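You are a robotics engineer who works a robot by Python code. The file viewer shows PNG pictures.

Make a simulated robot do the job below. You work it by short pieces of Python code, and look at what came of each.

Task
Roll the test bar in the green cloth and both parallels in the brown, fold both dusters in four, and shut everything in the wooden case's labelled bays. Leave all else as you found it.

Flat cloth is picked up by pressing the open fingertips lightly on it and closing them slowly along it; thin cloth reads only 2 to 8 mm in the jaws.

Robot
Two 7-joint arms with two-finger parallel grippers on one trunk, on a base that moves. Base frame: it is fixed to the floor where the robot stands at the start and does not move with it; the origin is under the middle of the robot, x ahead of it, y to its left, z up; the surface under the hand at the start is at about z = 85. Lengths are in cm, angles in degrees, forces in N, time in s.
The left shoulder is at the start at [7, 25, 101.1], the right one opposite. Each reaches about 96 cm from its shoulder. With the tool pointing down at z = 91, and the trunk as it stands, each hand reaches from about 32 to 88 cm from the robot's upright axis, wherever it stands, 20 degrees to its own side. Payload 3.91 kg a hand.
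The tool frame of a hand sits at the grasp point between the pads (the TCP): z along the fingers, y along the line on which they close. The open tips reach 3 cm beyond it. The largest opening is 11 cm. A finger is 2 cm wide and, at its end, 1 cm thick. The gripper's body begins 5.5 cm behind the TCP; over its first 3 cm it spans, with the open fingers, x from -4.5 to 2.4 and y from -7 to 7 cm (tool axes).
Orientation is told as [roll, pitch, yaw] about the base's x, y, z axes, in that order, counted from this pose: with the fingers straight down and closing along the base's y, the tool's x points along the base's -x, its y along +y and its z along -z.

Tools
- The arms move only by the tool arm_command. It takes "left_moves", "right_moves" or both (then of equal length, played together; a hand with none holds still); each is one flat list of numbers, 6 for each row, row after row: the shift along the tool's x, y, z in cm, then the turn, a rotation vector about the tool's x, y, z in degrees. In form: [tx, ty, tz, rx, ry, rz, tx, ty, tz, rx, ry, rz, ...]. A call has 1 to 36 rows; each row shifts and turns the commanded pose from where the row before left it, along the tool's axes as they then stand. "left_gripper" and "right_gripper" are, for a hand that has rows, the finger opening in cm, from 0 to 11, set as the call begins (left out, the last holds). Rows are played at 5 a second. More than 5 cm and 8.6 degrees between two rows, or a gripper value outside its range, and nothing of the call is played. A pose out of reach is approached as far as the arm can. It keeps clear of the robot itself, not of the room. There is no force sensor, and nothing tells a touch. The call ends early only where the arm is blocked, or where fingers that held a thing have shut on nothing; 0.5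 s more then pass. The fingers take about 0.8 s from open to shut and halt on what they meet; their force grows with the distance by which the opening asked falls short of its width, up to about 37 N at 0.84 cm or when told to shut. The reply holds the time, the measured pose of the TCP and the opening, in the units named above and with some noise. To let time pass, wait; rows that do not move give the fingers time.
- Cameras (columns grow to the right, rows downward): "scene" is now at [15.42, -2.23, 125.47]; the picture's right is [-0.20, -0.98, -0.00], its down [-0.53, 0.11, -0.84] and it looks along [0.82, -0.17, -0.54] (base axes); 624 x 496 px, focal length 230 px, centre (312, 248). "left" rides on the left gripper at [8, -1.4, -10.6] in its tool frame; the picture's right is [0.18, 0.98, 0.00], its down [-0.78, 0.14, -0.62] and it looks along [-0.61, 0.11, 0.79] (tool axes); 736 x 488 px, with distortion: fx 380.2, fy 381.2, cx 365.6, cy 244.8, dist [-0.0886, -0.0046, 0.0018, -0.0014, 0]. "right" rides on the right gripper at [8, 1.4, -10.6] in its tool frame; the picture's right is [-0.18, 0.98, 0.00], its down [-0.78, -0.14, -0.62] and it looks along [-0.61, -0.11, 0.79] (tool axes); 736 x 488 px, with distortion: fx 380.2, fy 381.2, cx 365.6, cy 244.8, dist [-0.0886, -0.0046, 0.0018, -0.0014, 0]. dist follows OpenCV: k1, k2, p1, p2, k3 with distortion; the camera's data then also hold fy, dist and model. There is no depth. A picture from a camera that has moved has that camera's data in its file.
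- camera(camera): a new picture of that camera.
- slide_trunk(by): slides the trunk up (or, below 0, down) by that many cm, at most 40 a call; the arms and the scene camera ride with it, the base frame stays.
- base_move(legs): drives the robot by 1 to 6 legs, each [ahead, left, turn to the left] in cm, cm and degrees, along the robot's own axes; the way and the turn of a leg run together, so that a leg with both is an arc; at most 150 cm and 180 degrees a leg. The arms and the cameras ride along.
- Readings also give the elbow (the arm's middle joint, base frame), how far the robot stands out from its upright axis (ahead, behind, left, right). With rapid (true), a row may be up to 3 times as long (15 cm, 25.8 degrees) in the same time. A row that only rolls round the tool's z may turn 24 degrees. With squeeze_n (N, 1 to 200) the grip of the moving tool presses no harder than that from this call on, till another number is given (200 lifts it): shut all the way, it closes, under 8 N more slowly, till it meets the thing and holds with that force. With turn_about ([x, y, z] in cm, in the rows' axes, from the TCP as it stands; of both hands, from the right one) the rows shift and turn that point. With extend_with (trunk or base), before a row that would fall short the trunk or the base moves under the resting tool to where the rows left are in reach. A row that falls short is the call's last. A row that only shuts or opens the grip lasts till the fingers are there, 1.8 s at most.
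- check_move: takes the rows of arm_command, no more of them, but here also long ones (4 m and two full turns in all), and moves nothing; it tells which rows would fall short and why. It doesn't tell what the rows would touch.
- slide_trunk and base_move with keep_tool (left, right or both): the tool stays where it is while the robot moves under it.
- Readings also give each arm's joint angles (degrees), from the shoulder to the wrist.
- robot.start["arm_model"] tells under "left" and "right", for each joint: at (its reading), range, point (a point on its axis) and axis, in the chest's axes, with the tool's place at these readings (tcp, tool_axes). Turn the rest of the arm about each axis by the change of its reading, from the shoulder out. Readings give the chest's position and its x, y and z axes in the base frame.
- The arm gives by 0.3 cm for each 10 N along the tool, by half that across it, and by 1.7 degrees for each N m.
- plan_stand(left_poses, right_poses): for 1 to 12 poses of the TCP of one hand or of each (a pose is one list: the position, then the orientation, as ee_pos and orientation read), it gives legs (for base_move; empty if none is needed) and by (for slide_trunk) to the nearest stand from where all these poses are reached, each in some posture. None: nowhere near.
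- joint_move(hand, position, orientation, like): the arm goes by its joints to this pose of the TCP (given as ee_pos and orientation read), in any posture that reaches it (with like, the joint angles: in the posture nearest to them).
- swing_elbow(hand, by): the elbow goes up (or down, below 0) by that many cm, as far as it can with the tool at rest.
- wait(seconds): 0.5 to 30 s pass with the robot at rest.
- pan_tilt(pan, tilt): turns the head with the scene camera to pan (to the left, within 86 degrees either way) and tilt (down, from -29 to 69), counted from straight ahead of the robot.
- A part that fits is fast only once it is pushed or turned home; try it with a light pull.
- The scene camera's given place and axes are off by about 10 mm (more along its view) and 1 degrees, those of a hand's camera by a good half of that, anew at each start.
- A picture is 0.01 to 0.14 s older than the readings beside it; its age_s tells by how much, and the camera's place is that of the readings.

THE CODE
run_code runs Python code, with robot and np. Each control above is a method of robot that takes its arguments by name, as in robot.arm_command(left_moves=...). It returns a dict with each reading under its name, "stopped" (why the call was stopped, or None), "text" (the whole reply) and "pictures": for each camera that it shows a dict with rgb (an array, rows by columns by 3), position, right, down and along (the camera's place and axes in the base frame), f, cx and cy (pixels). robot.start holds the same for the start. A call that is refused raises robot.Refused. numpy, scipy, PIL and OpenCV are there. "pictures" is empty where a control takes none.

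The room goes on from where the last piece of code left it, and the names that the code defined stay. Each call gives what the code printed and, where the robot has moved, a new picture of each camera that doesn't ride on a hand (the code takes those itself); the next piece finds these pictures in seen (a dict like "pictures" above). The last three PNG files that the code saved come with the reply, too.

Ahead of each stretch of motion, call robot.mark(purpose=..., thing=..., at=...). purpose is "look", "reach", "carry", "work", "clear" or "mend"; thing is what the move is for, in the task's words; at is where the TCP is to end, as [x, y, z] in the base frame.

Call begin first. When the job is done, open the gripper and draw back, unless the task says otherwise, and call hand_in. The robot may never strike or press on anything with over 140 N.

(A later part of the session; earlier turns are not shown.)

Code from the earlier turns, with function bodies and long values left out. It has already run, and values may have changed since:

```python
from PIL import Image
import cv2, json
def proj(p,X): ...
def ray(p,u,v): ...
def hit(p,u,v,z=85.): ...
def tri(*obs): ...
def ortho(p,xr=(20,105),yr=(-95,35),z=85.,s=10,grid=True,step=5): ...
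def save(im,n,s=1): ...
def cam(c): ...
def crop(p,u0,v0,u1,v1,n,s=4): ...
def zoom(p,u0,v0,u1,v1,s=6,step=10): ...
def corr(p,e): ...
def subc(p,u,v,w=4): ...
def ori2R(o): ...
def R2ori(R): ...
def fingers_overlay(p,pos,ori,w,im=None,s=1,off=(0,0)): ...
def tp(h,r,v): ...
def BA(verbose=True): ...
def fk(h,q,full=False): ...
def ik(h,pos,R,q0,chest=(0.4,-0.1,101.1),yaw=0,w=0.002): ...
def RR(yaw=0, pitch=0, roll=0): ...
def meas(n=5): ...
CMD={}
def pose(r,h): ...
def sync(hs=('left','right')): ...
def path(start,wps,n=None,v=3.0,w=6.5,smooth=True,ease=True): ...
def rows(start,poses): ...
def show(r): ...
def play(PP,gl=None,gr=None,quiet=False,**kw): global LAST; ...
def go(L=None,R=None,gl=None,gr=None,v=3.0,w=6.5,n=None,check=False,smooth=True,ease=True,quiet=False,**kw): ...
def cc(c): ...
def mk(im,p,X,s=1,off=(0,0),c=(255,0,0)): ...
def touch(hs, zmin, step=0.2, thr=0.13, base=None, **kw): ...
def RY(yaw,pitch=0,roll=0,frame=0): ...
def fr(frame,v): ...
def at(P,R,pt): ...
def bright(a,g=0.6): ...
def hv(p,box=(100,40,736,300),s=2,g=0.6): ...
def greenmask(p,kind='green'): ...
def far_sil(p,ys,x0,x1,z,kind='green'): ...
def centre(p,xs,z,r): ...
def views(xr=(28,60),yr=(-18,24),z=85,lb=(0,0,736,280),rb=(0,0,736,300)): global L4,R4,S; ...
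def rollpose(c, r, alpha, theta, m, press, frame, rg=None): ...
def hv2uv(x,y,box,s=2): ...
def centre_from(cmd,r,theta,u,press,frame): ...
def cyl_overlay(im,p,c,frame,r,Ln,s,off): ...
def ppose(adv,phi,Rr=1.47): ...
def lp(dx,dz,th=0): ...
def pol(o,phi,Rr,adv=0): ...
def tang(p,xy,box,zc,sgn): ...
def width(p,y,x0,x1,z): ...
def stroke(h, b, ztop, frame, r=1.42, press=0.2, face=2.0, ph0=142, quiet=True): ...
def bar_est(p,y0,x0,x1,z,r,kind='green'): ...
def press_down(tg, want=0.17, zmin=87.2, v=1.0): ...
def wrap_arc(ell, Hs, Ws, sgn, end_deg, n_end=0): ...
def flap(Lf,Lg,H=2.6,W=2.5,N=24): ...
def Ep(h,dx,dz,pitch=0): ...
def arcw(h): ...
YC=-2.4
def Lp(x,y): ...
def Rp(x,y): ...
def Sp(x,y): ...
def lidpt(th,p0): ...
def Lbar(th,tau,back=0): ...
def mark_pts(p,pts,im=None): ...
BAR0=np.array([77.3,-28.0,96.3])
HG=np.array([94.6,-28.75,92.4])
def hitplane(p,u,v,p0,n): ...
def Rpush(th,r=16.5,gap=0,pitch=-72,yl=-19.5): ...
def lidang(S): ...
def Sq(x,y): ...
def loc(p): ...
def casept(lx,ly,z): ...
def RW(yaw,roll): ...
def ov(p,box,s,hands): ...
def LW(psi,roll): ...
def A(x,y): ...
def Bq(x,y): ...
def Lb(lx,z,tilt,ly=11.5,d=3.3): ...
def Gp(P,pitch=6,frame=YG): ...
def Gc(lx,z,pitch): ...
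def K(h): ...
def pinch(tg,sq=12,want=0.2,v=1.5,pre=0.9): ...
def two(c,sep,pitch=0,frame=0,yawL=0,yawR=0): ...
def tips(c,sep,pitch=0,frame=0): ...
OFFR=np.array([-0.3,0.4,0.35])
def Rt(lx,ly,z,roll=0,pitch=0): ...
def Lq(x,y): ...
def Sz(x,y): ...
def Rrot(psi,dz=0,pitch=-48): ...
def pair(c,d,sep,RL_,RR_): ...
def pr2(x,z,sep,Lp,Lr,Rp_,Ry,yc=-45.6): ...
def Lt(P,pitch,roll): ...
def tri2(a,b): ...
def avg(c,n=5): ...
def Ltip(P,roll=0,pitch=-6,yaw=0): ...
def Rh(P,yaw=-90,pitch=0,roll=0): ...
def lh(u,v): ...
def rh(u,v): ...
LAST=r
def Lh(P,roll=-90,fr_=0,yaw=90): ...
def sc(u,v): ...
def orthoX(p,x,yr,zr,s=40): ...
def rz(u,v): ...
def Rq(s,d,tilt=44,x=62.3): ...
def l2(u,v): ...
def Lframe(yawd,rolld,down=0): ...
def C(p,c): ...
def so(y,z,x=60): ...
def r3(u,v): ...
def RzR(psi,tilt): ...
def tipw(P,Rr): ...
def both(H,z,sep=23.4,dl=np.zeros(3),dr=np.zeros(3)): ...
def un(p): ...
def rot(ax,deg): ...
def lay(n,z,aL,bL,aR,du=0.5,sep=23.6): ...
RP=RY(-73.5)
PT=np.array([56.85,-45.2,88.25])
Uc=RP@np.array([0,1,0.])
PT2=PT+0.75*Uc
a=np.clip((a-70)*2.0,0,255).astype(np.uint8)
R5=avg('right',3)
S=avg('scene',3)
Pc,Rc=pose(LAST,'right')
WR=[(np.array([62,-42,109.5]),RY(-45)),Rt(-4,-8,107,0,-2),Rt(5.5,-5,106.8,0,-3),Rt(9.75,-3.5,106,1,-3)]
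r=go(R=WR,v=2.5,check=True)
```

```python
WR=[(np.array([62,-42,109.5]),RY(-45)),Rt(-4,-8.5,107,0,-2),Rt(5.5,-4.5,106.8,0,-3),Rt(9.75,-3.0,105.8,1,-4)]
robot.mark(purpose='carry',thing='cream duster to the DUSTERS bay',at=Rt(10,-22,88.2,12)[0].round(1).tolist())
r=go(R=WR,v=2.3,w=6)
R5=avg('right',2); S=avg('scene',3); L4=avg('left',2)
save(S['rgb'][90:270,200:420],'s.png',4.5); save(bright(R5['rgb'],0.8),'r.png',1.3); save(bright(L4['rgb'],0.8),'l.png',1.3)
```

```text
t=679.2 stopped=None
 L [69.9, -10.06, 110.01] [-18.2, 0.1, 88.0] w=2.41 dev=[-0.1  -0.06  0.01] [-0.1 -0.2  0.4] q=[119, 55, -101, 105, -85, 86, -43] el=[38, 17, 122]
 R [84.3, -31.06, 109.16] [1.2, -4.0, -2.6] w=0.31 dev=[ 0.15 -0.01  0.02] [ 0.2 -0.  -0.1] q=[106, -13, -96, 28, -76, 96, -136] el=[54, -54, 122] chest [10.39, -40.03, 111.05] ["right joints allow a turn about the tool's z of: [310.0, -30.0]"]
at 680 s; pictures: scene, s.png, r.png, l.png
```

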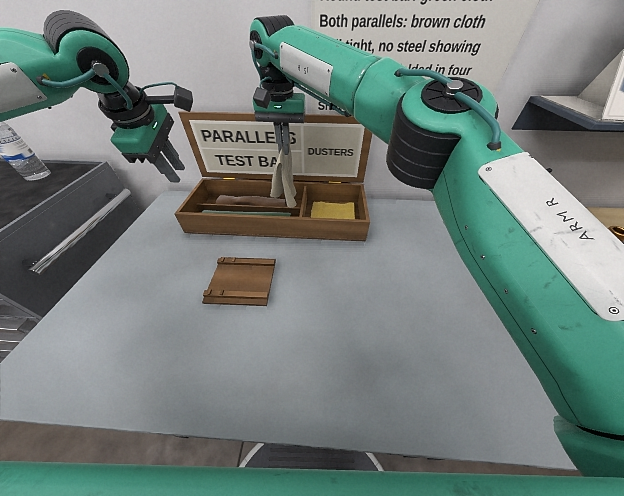

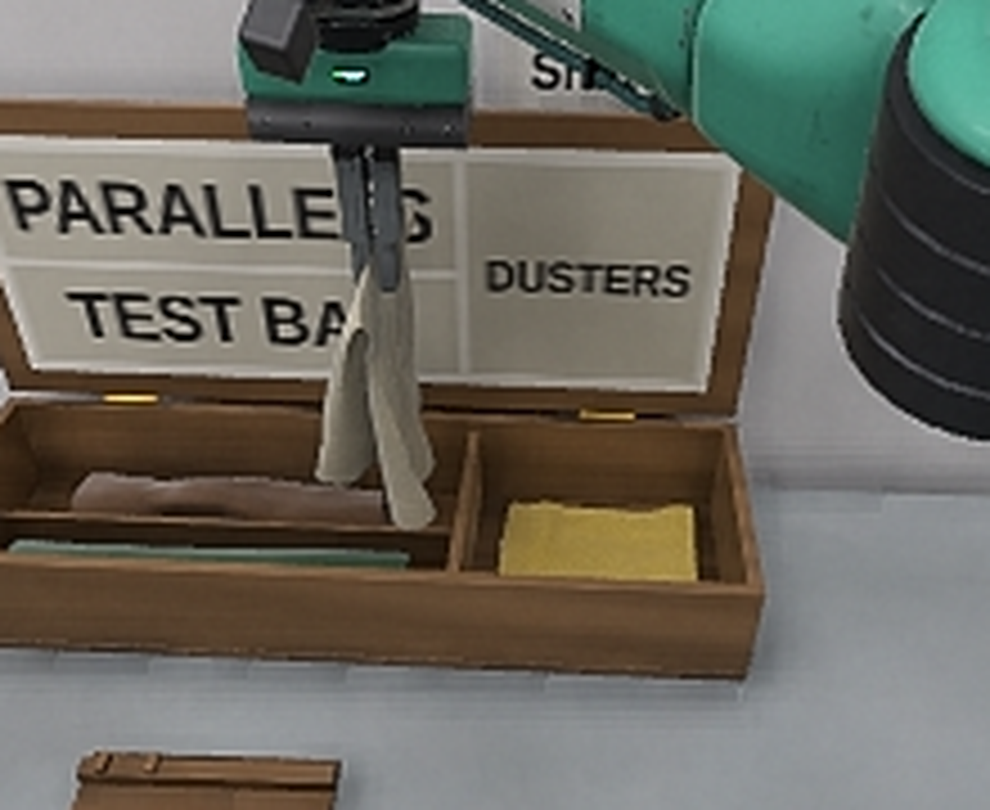

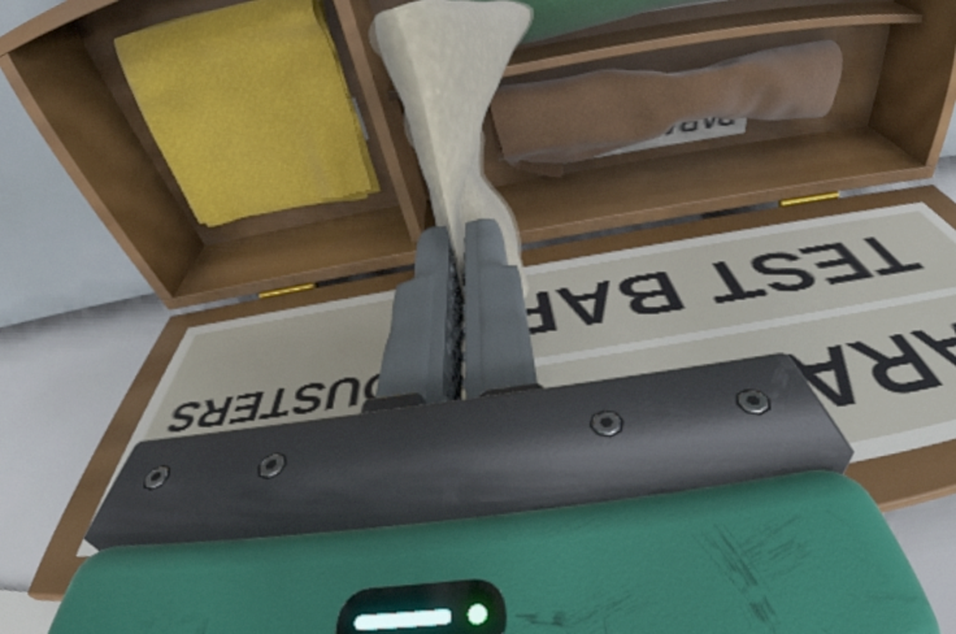

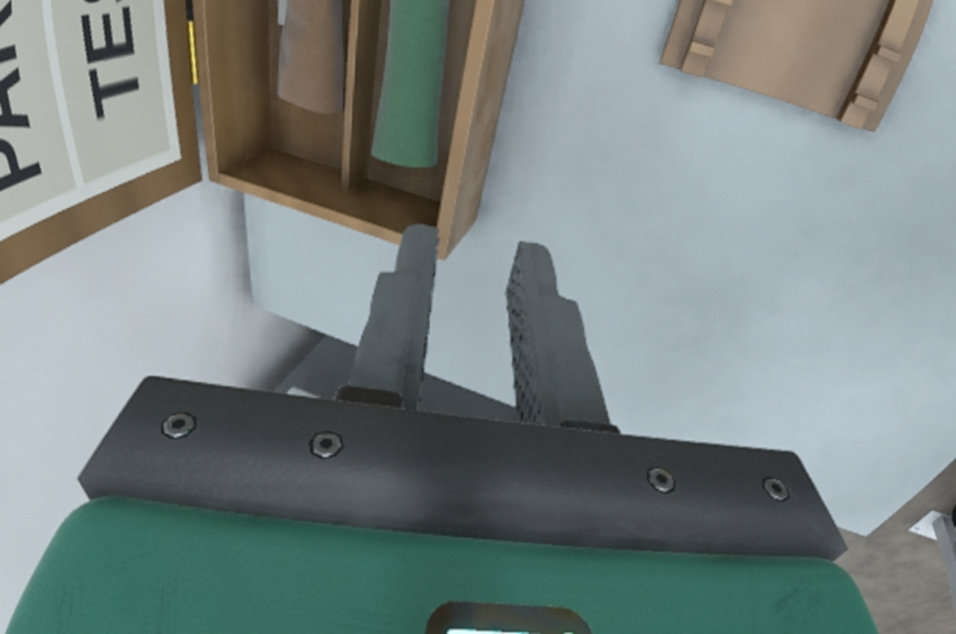

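```python
WR=[Rt(9.8,-2.7,103.8,1.5,-4),Rt(9.9,-3.1,101.9,3,-3),Rt(10,-5.7,100.7,5,-3),Rt(10,-10.5,98.5,8,-2),Rt(10,-15.6,94.1,12),Rt(10,-18.9,90.7,13),Rt(10,-21.4,88.6,12)]
r=go(R=WR,v=1.7,check=True)
if 'every row' in r['text']:
    r=go(R=WR,v=1.7)
    R5=avg('right',3); S=avg('scene',3)
    save(S['rgb'][140:260,260:400],'s.png',7); save(bright(R5['rgb'],0.7),'r.png',1.5)
```

```text
20 rows; every row is in reach
t=684.9 stopped=None
 L [69.9, -10.09, 110.01] [-18.2, 0.1, 88.0] w=2.41 dev=[-0.1  -0.09  0.01] [-0.1 -0.2  0.4] q=[119, 56, -101, 106, -85, 86, -43] el=[38, 17, 123]
 R [83.91, -50.05, 91.92] [12.2, 0.0, -2.3] w=0.31 dev=[ 0.09 -0.03  0.04] [ 0.2 -0.   0.1] q=[93, 21, -97, 65, -76, 77, -136] el=[55, -78, 113] chest [10.4, -40.13, 111.14] ["right joints allow a turn about the tool's z of: [320.0, -30.0]"]
at 685 s; pictures: scene, s.png, r.png
```

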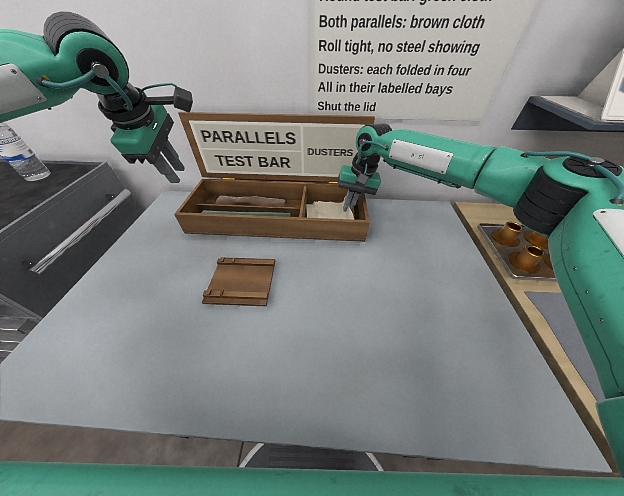

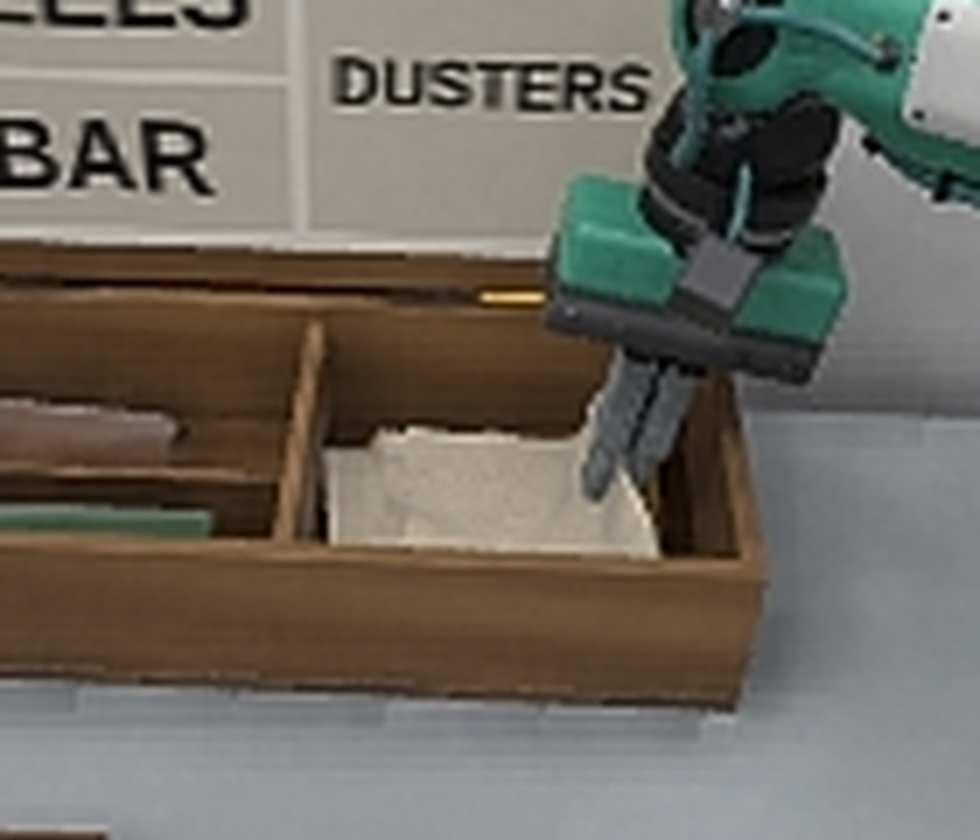

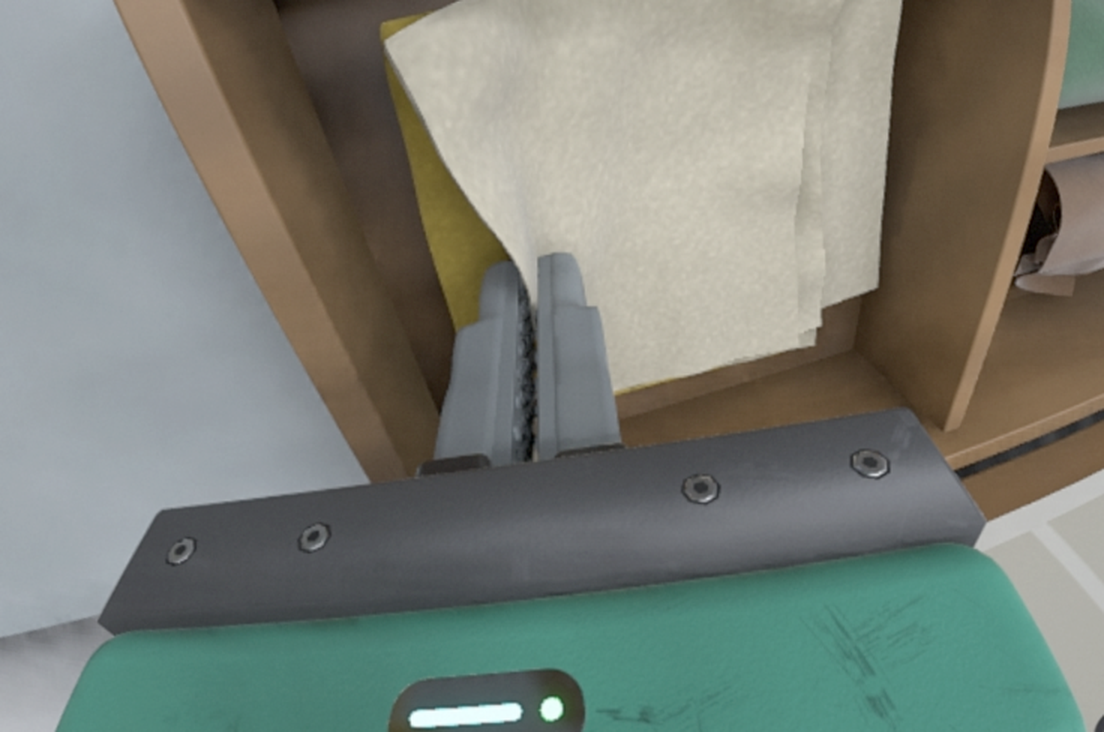

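```python
R5=avg('right',6)
for nm,(u,v) in dict(top=(814,346),second=(821,326),low=(878,287),lowfront=(900,5),topfront=(808,40),foldfront=(386,41),yel=(381,24)).items():
    print(nm,loc(hit(R5,u/1.5,v/1.5,87.0)))
a=R5['rgb'][0:280,420:680].astype(float); a=np.clip((a-90)*2.2,0,255).astype(np.uint8); save(a,'r.png',4)
```

```text
top [ 16.78 -10.44  87.  ]
second [ 15.87 -10.23  87.  ]
low [14.82 -7.83 87.  ]
lowfront [ 4.91 -8.43 87.  ]
topfront [  5.44 -11.57  87.  ]
foldfront [  3.18 -22.89  87.  ]
yel [  2.79 -22.89  87.  ]
at 685 s; pictures: r.png
```

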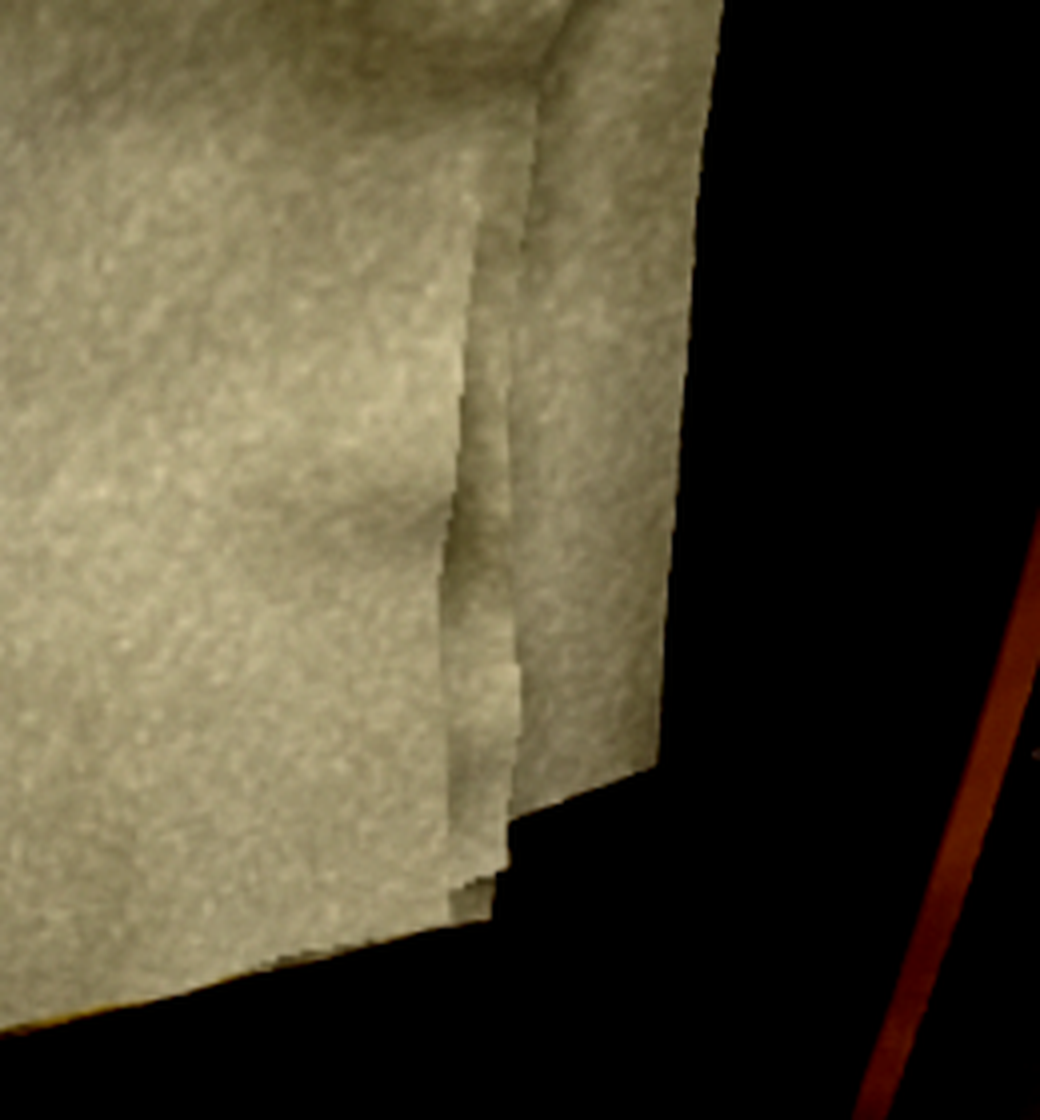

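```python
W1=[Rt(10,-22.1,88.0,12)]
W2=[Rt(10,-22.7,89.4,7),Rt(9.5,-22.9,92.5,3),Rt(6.5,-22,98,0)]
r=go(R=W1+W2,v=1.5,check=True)
if 'every row' in r['text']:
    go(R=W1,n=2,quiet=True)
    robot.mark(purpose='clear',thing='cream duster',at=W2[-1][0].round(1).tolist())
    go(R=[],n=1,gr=2.0,quiet=True)
    r=go(R=W2,v=1.6)
    R5=avg('right',4); S=avg('scene',4)
    save(S['rgb'][140:260,260:400],'s.png',7); save(bright(R5['rgb'],0.7),'r.png',1.5); save(ortho(R5,(70,96),(-58,-32),87.1,30),'o.png')
```

```text
10 rows; every row is in reach
t=688.5 stopped=None
 L [69.89, -10.07, 110.02] [-18.2, 0.1, 88.0] w=2.41 dev=[-0.11 -0.07  0.02] [-0.1 -0.2  0.4] q=[119, 56, -101, 106, -85, 86, -43] el=[38, 17, 123]
 R [80.41, -49.92, 101.39] [0.2, -0.2, -2.2] w=2.02 dev=[ 0.09 -0.07  0.04] [ 0.2 -0.2  0.2] q=[104, 20, -99, 70, -76, 90, -129] el=[54, -77, 120] chest [10.38, -40.12, 111.17] ["right joints allow a turn about the tool's z of: [310.0, -40.0]"]
at 689 s; pictures: scene, s.png, r.png, o.png
```

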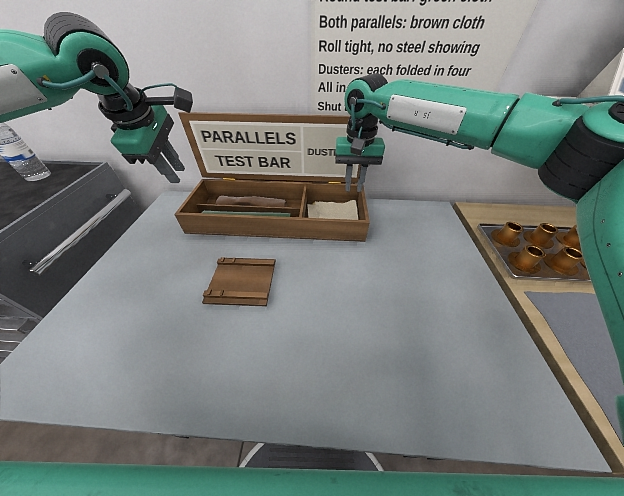

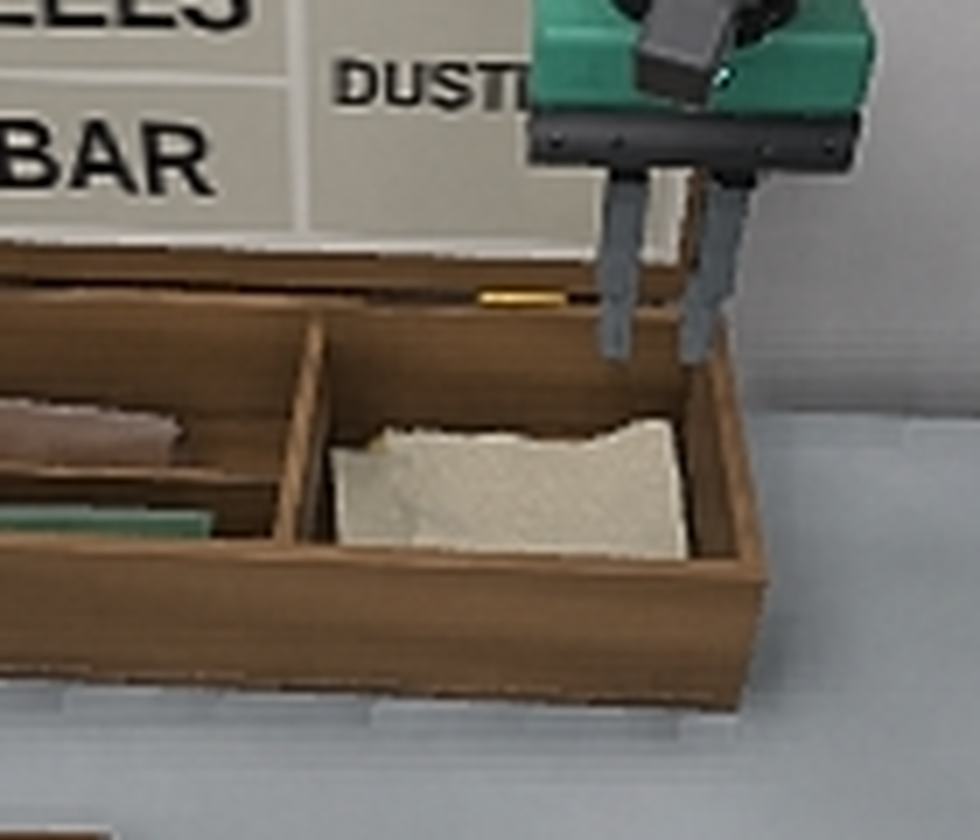

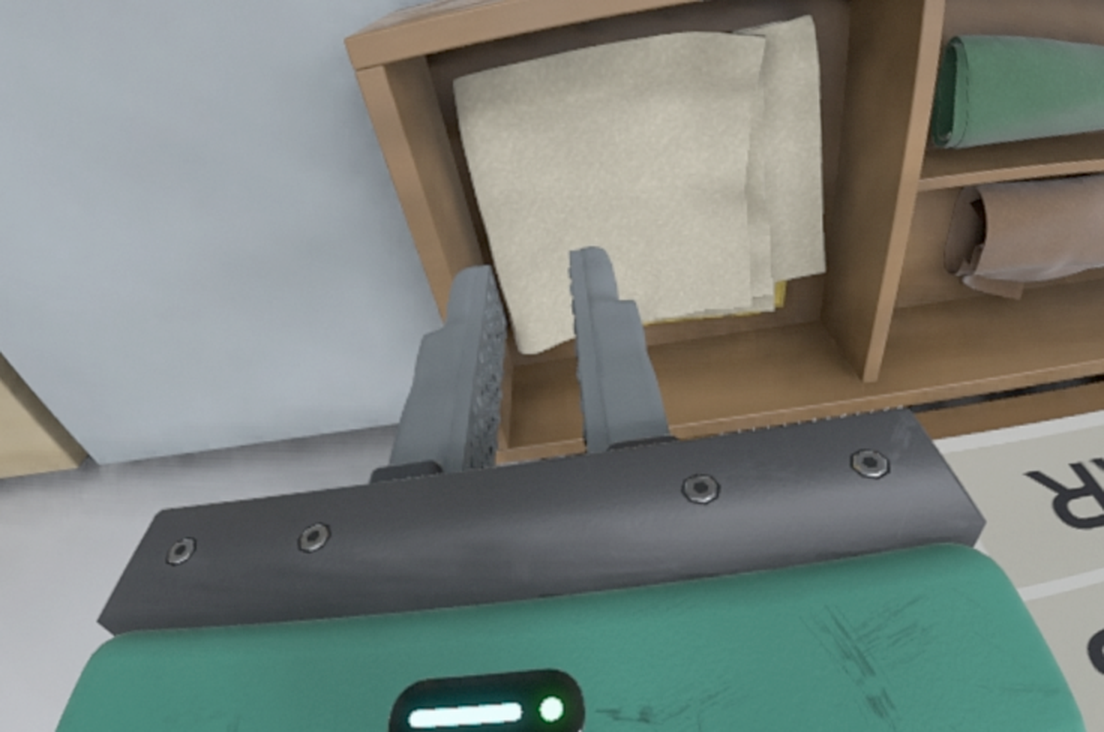

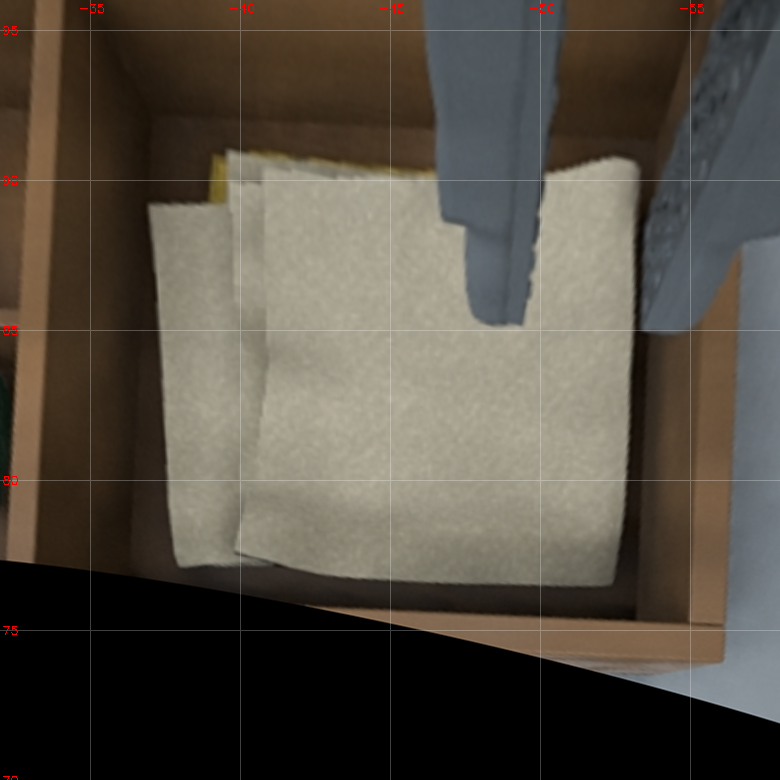

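```python
S=avg('scene',6)
print(lidang(S))
def Rcage(th,back=0,w=3.4,yl=-23.,r=16.2,gap=0.0):
    p0=HG+fr(YC,[-r,yl,-0.1-gap])
    return at(lidpt(th,p0)+OFFR,RY(-90,-45,0,YC),[0,-w/2,3+back])
print(RY(-90,-45,0,YC).round(2),Rcage(92.5)[0].round(1),Rcage(60)[0].round(1),Lbar(60,30)[0].round(1),Lbar(60,30,7)[0].round(1))
im=np.array(Image.fromarray(S['rgb'][90:250,160:400]).resize((240*6,160*6),Image.BICUBIC))
for th,col in((92.5,(255,0,0)),):
    for yl in (-27.1,-23,0,27.1):
        for r_,o in((19.6,-0.1),(19.6,0.7),(0,-0.1)):
            q=(proj(S,lidpt(th,HG+fr(YC,[-r_,yl,o])))-[160,90]+0.5)*6; cv2.circle(im,tuple(np.int32(q)),3,col,-1)
for lx,ly in((0,27.1),(0,-27.1),(19.7,27.1),(19.7,-27.1)):
    q=(proj(S,casept(lx,ly,92))-[160,90]+0.5)*6; cv2.circle(im,tuple(np.int32(q)),3,(0,255,255),-1)
save(im,'s.png')
```

```text
(91.3, (np.float64(177.7), np.float64(113.2)))
[[ 0.04  0.71  0.71]
 [ 1.   -0.03 -0.03]
 [-0.    0.71 -0.71]] [ 93.  -51.3 112.3] [ 84.2 -50.9 110.1] [ 88.7 -28.5 110.4] [ 85.2 -28.3 116.4]
at 689 s; pictures: s.png
```

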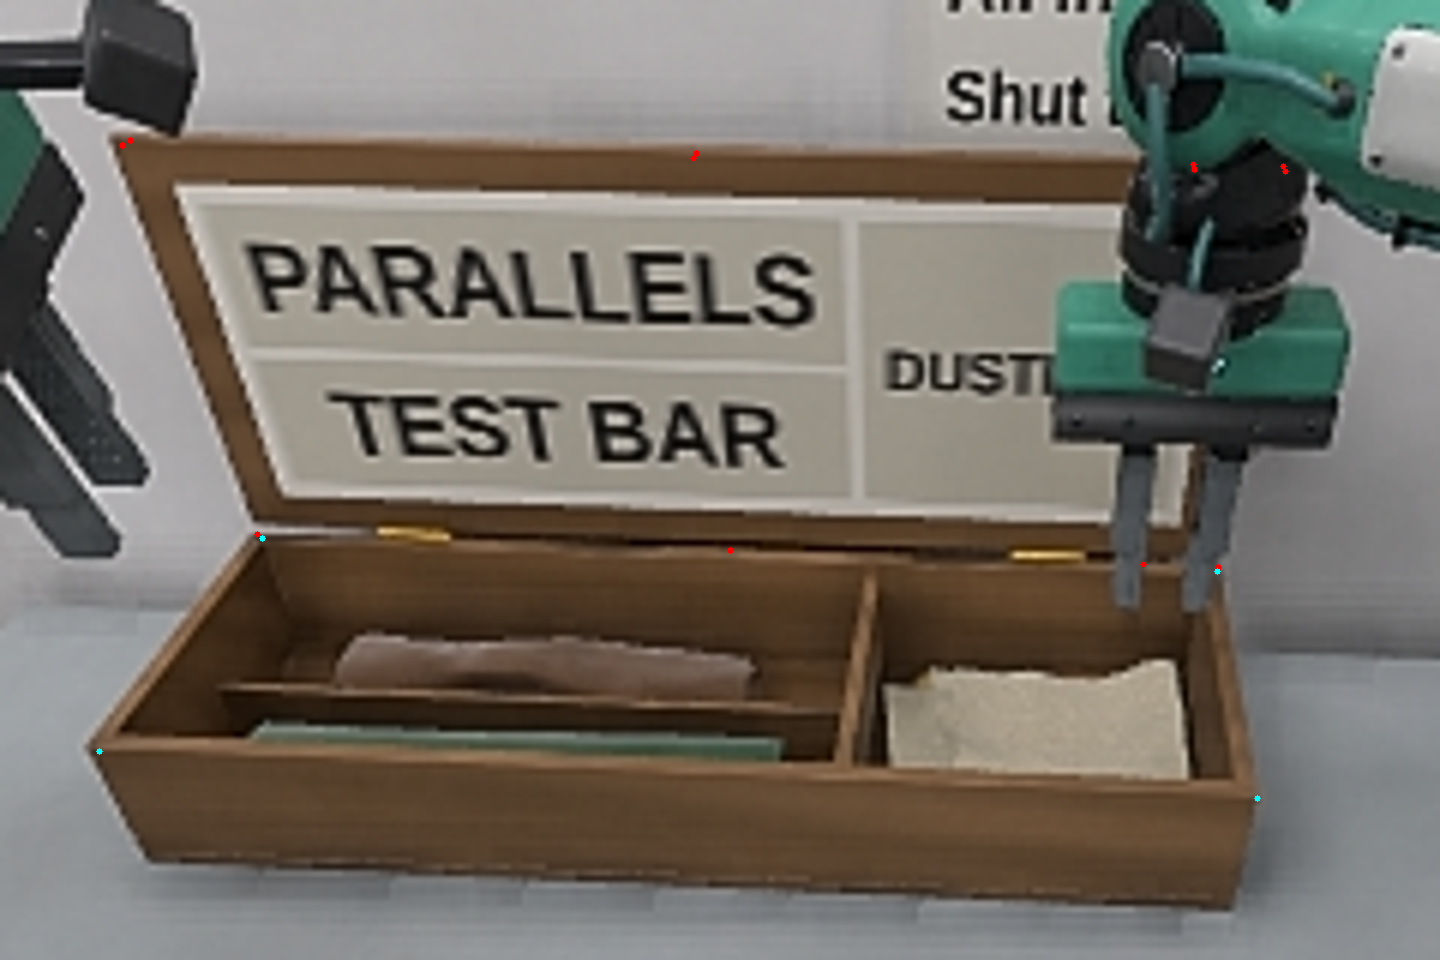

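```python
WR=[(np.array([80.5,-50.5,108]),RY(-30,-14,0,YC)),(np.array([83.5,-51,115]),RY(-66,-33,0,YC)),Rcage(92.3,5.5)]
WL=[(np.array([77,-19,116]),RY(90,-24,0,YC)),Lbar(60,30,7.5)]
r=go(L=WL,R=WR,v=3,w=7,check=True)
r=go(L=WL+[WL[-1]]*5,R=WR+[Rcage(92.3),Rcage(80),Rcage(70),Rcage(60)],v=3,w=7,check=True)
```

```text
18 rows; every row is in reach
24 rows; every row is in reach
at 689 s; pictures: scene
```

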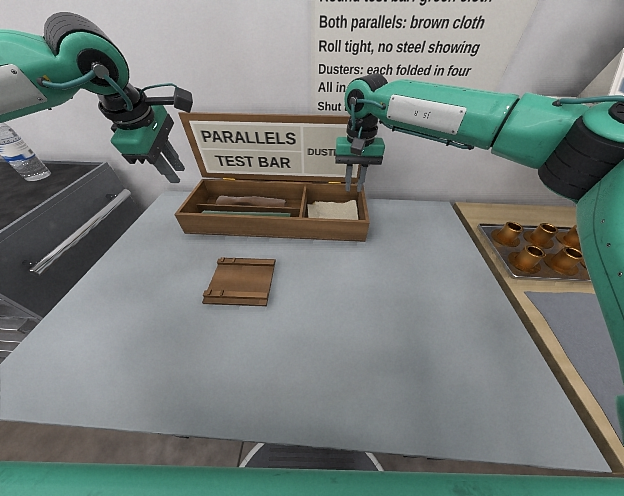

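```python
robot.mark(purpose='reach',thing="wooden case's lid",at=Rcage(92.3)[0].round(1).tolist())
r=go(L=WL,R=WR,v=3,w=7,gr=4.2,gl=2.2)
R5=avg('right',4); L4=avg('left',4); S=avg('scene',3)
save(S['rgb'][50:260,160:420],'s.png',4); save(bright(R5['rgb'],0.8),'r.png',1.5); save(bright(L4['rgb'],0.8),'l.png',1.5)
```

```text
t=693.1 stopped=None
 L [84.92, -28.37, 117.01] [-30.1, 0.1, 87.8] w=2.1 dev=[-0.06 -0.05  0.13] [-0.1 -0.1  0.2] q=[116, 24, -98, 75, -90, 79, -40] el=[50, -1, 127]
 R [89.2, -51.27, 116.16] [45.1, 0.0, -92.2] w=4.23 dev=[ 0.12 -0.12  0.01] [-0.  -0.1  0.2] q=[116, 23, -103, 77, -105, 68, -29] el=[51, -79, 127] chest [10.44, -40.22, 111.06] ["left joints allow a turn about the tool's z of: [130.0, -210.0]", "right joints allow a turn about the tool's z of: [210.0, -140.0]"]
at 693 s; pictures: scene, s.png, r.png, l.png
```

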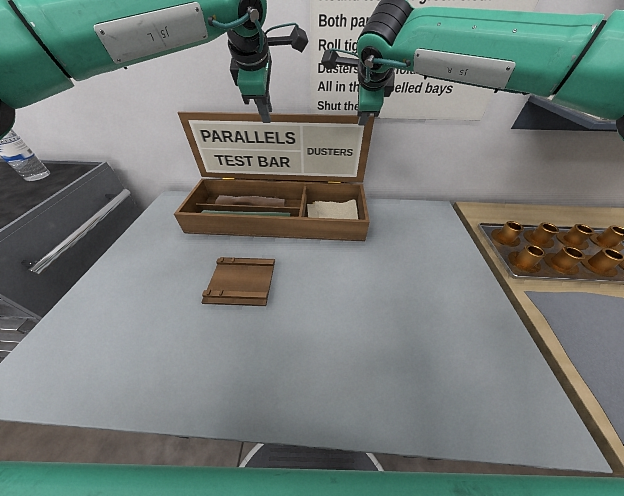

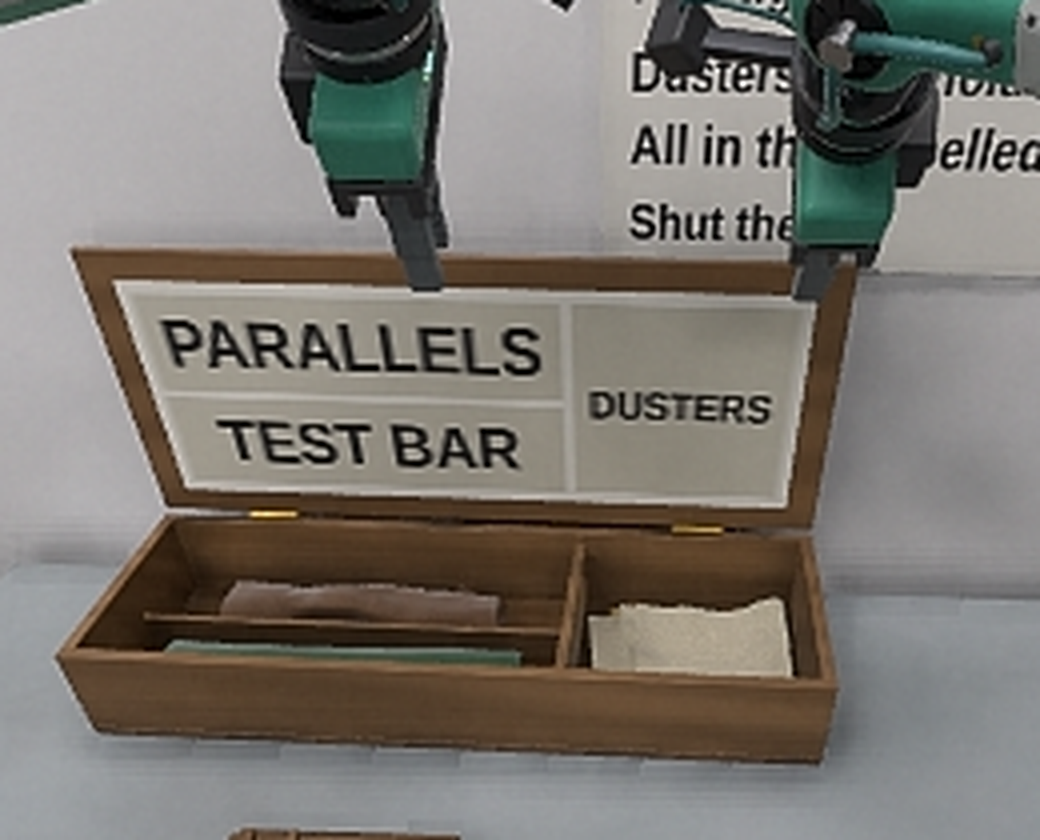

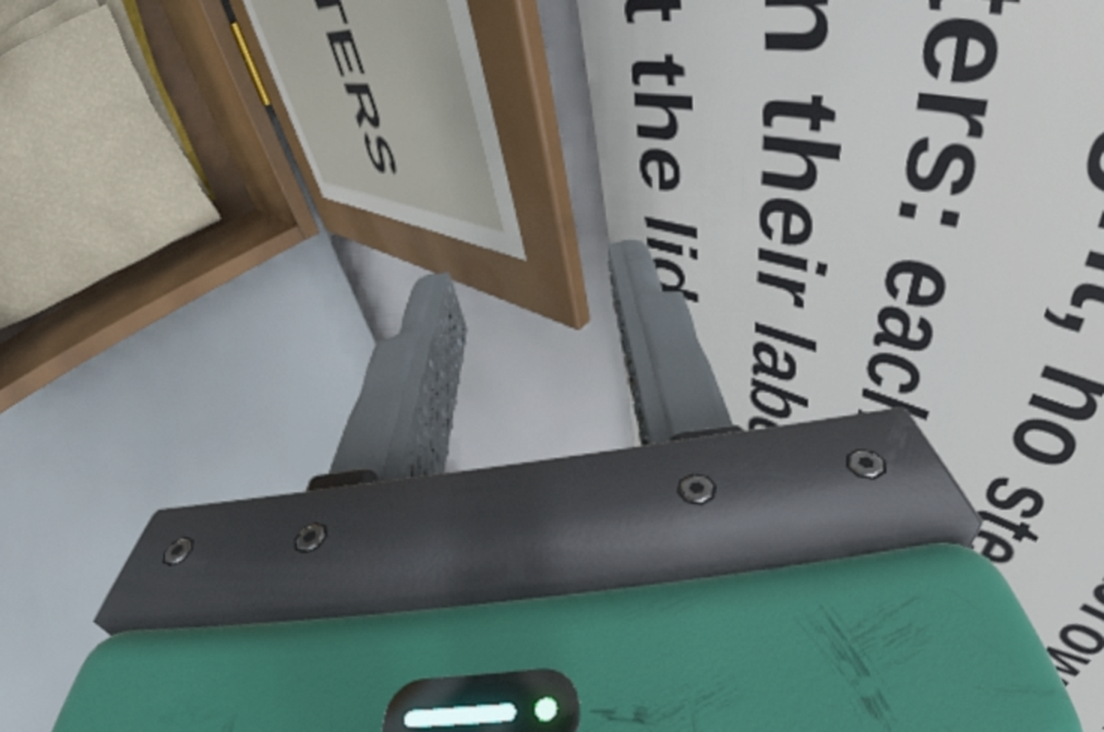

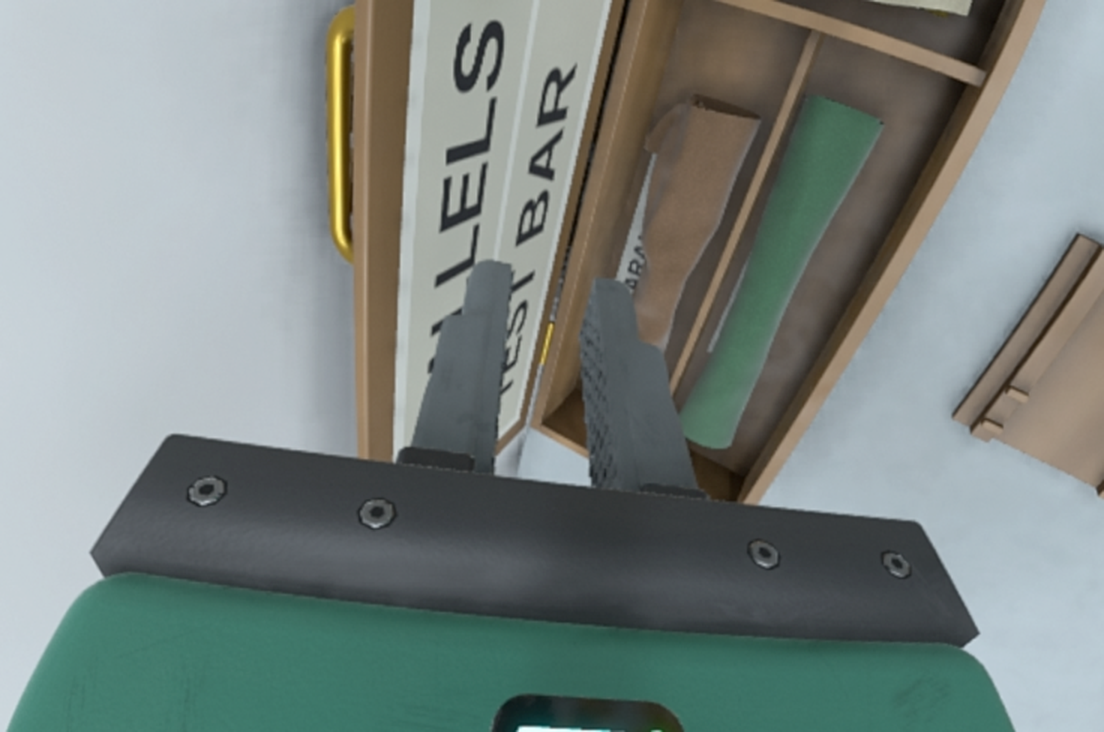

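```python
for yl in (-27.1,-20):
    for r_,o in((19.6,-0.1),(19.6,0.7),(0,-0.1)):
        print(yl,r_,o,(proj(R5,lidpt(92.3,HG+fr(YC,[-r_,yl,o]))+OFFR)*1.5).round(0))
# lid's right end plane
for nm,(u,v) in dict(front=(578,330),back=(589,322),bottom=(331,232)).items():
    P=hitplane(R5,u/1.5,v/1.5,casept(0,-27.1,92)+OFFR,fr(YC,[0,1,0])); print(nm,fr(-YC,P-HG-OFFR).round(2))
print(tri((R5,578/1.5,330/1.5),(S,857/4+160,266/4+50)), lidpt(92.3,HG+fr(YC,[-19.6,-27.1,-0.1]))+OFFR)
for yl in (-6,-5,0,5,6): print(yl,(proj(L4,lidpt(92.3,BAR0+fr(YC,[0,yl,0])))*1.5).round(0), (proj(L4,lidpt(92.3,HG+fr(YC,[-19.6,yl,0.7])))*1.5).round(0))
```

```text
-27.1 19.6 -0.1 [572. 338.]
-27.1 19.6 0.7 [586. 326.]
-27.1 0 -0.1 [316. 247.]
-20 19.6 -0.1 [532. 139.]
-20 19.6 0.7 [550. 130.]
-20 0 -0.1 [261. 125.]
front [  1.21 -27.17  19.38]
back [  1.8  -27.17  19.4 ]
bottom [  1.53 -27.17  -1.28]
(array([ 94.65, -55.98, 111.94]), array([0.18, 0.18])) [ 93.85123116 -55.45498319 112.33822332]
-6 [346. -22.] [358. -10.]
-5 [345.   7.] [358.  23.]
0 [345. 137.] [356. 171.]
5 [347. 244.] [357. 287.]
6 [347. 263.] [358. 307.]
at 693 s; pictures: none, as the robot has not moved
```

```python
r=go(R=[Rcage(92.3,-0.2)],v=1.5,quiet=True); print(r['right_ee_pos'],(r['right_ee_pos']-CMD['right'][0]).round(2))
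R6=cc('right')
robot.mark(purpose='work',thing="wooden case's lid (tip it forward)",at=Rcage(61)[0].round(1).tolist())
r=go(R=[Rcage(t,-0.2) for t in (88,82,75,68,61)],v=0.9,gr=3.4)
R5=avg('right',4); L4=avg('left',4); S=avg('scene',3)
save(S['rgb'][50:260,160:420],'s.png',4); save(np.hstack([bright(R6['rgb'],0.8),bright(R5['rgb'],0.8)]),'r.png'); save(bright(L4['rgb'],0.8),'l.png',1.5)
```

```text
[93.22, -51.38, 112.12] [ 0.11 -0.06 -0.  ]
t=697.2 stopped=None
 L [84.88, -28.37, 117.02] [-30.1, 0.1, 87.8] w=2.1 dev=[-0.1  -0.05  0.14] [-0.1 -0.1  0.2] q=[116, 24, -98, 75, -90, 79, -40] el=[50, -1, 127]
 R [84.69, -51.1, 110.04] [45.0, 0.0, -92.3] w=3.33 dev=[ 0.06 -0.14 -0.01] [ 0.  -0.   0.1] q=[115, 27, -106, 90, -111, 67, -17] el=[50, -82, 126] chest [10.41, -40.24, 111.11] ["right joints allow a turn about the tool's z of: [230.0, -160.0]"]
at 697 s; pictures: scene, s.png, r.png, l.png
```

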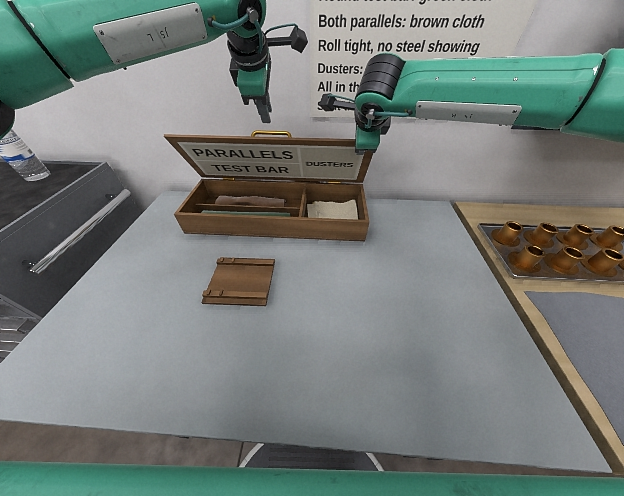

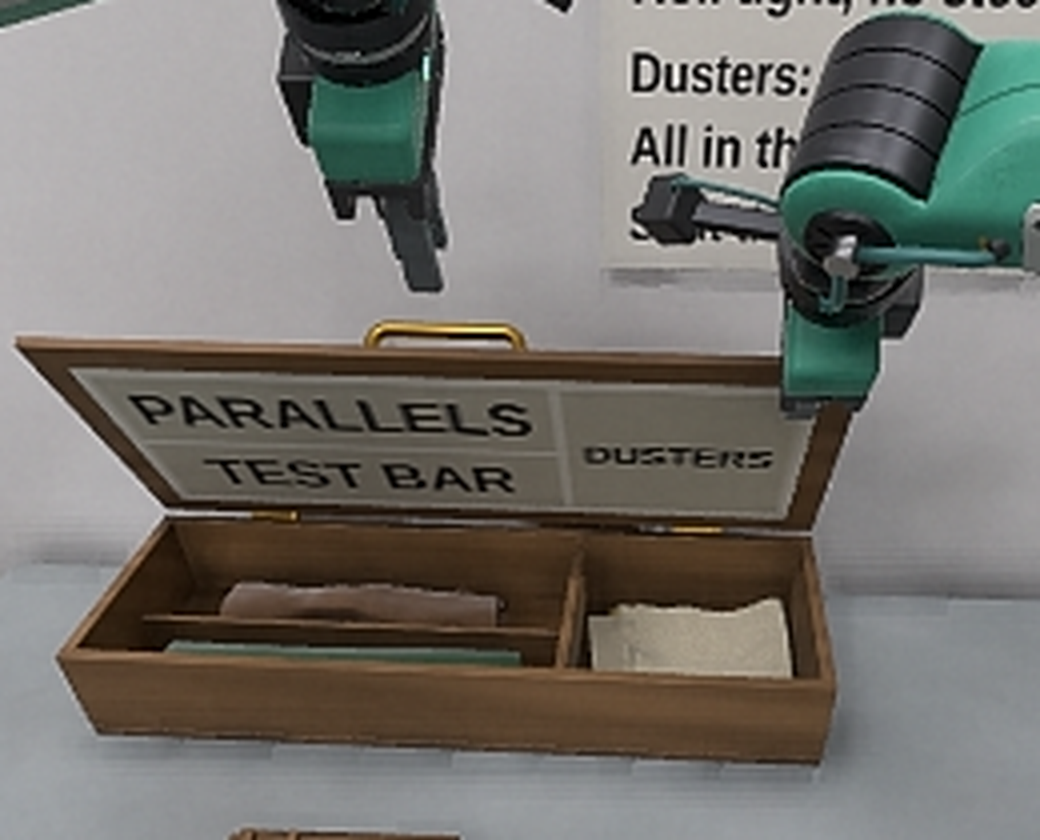

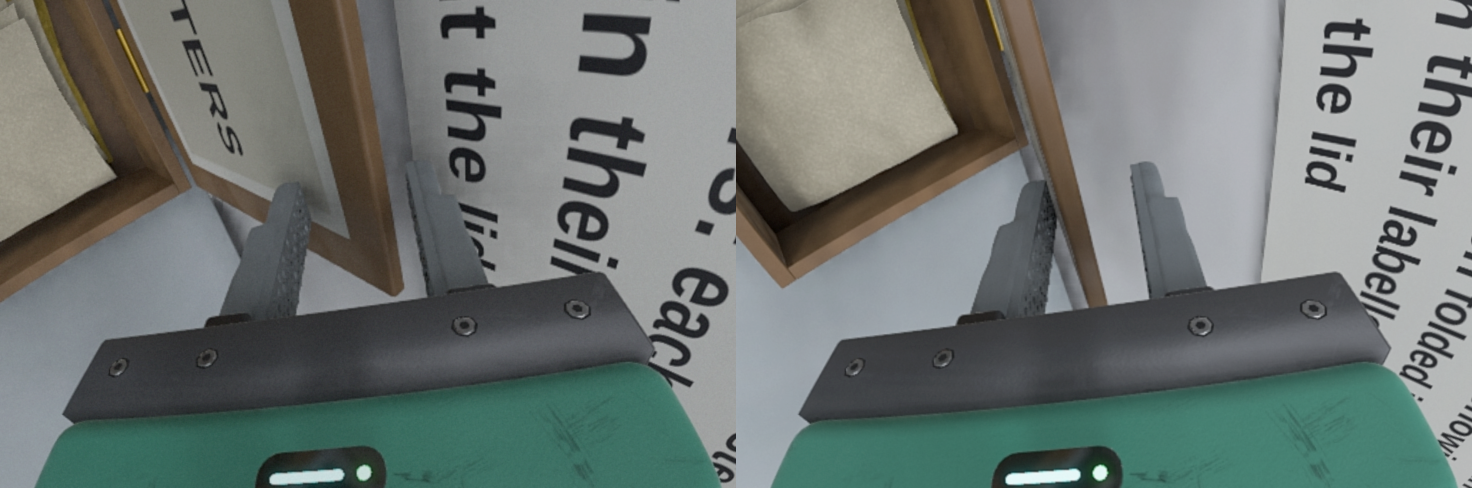

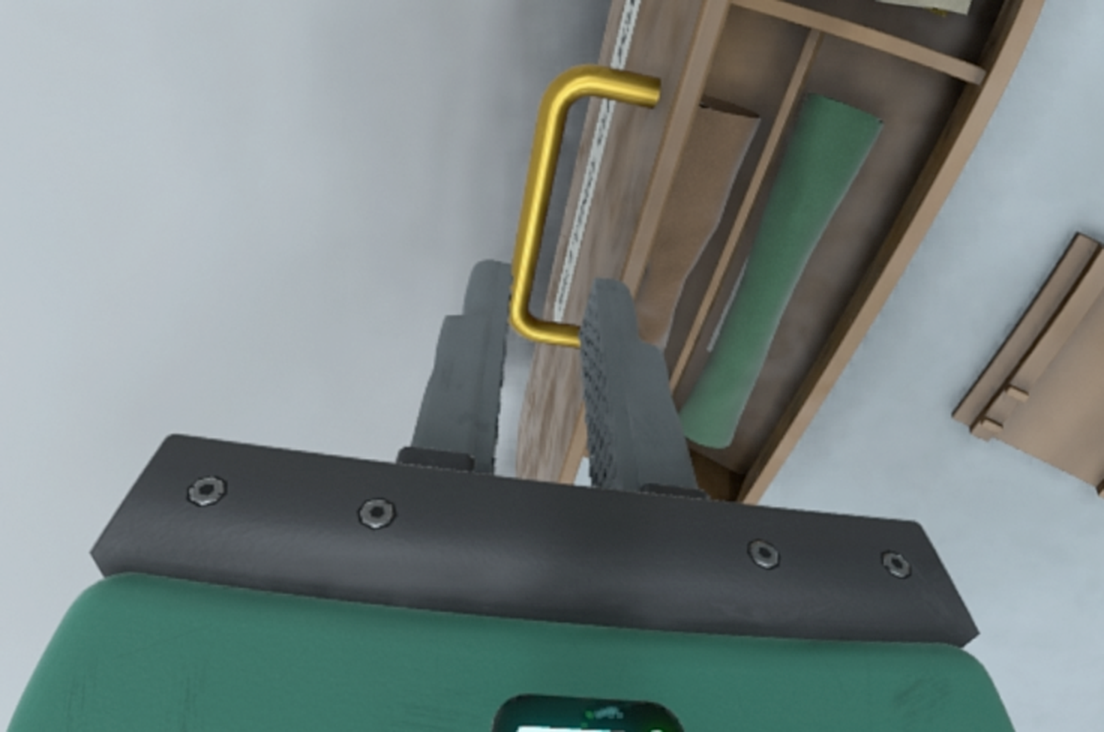

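```python
for th in (58,59,60,61,62,63):
    print(th,[(proj(L4,lidpt(th,BAR0+fr(YC,[0,yl,0])))*1.5).round(0).tolist() for yl in(-4,0,4)],(proj(S,lidpt(th,BAR0))-[160,50])*4, [(proj(L4,lidpt(th,HG+fr(YC,[-19.6,yl,0.7])))*1.5).round(0).tolist() for yl in(-4,0)])
g=L4['rgb'].astype(int); m=((g[...,0]-g[...,2])>70)
for v in (90,120,150,180,200):
    xs=np.nonzero(m[v,330:385])[0]; print(v*1.5,(330+xs.mean())*1.5,len(xs))
print(tri((L4,534/1.5,212/1.5),(S,446/4+160,329/4+50)),lidpt(61,BAR0))
```

```text
58 [[587.0, 107.0], [563.0, 220.0], [543.0, 312.0]] [445.86904757 340.93221485] [[698.0, 146.0], [659.0, 263.0]]
59 [[578.0, 104.0], [554.0, 218.0], [536.0, 310.0]] [446.48811694 337.7020247 ] [[687.0, 143.0], [650.0, 261.0]]
60 [[568.0, 102.0], [546.0, 216.0], [528.0, 308.0]] [447.11872838 334.55722699] [[676.0, 141.0], [640.0, 259.0]]
61 [[559.0, 100.0], [538.0, 213.0], [521.0, 306.0]] [447.76046441 331.49895093] [[665.0, 138.0], [630.0, 257.0]]
62 [[550.0, 97.0], [530.0, 211.0], [513.0, 304.0]] [448.41290362 328.52824436] [[654.0, 136.0], [620.0, 255.0]]
63 [[541.0, 95.0], [522.0, 209.0], [506.0, 302.0]] [449.07562121 325.6460739 ] [[643.0, 133.0], [610.0, 253.0]]
135.0 545.25 14
180.0 537.0 13
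225.0 528.75 12
270.0 521.25 10
300.0 516.75 8
(array([ 89.76, -28.47, 109.52]), array([0.08, 0.08])) [ 89.62135543 -28.5164178  109.43587502]
at 697 s; pictures: none, as the robot has not moved
```

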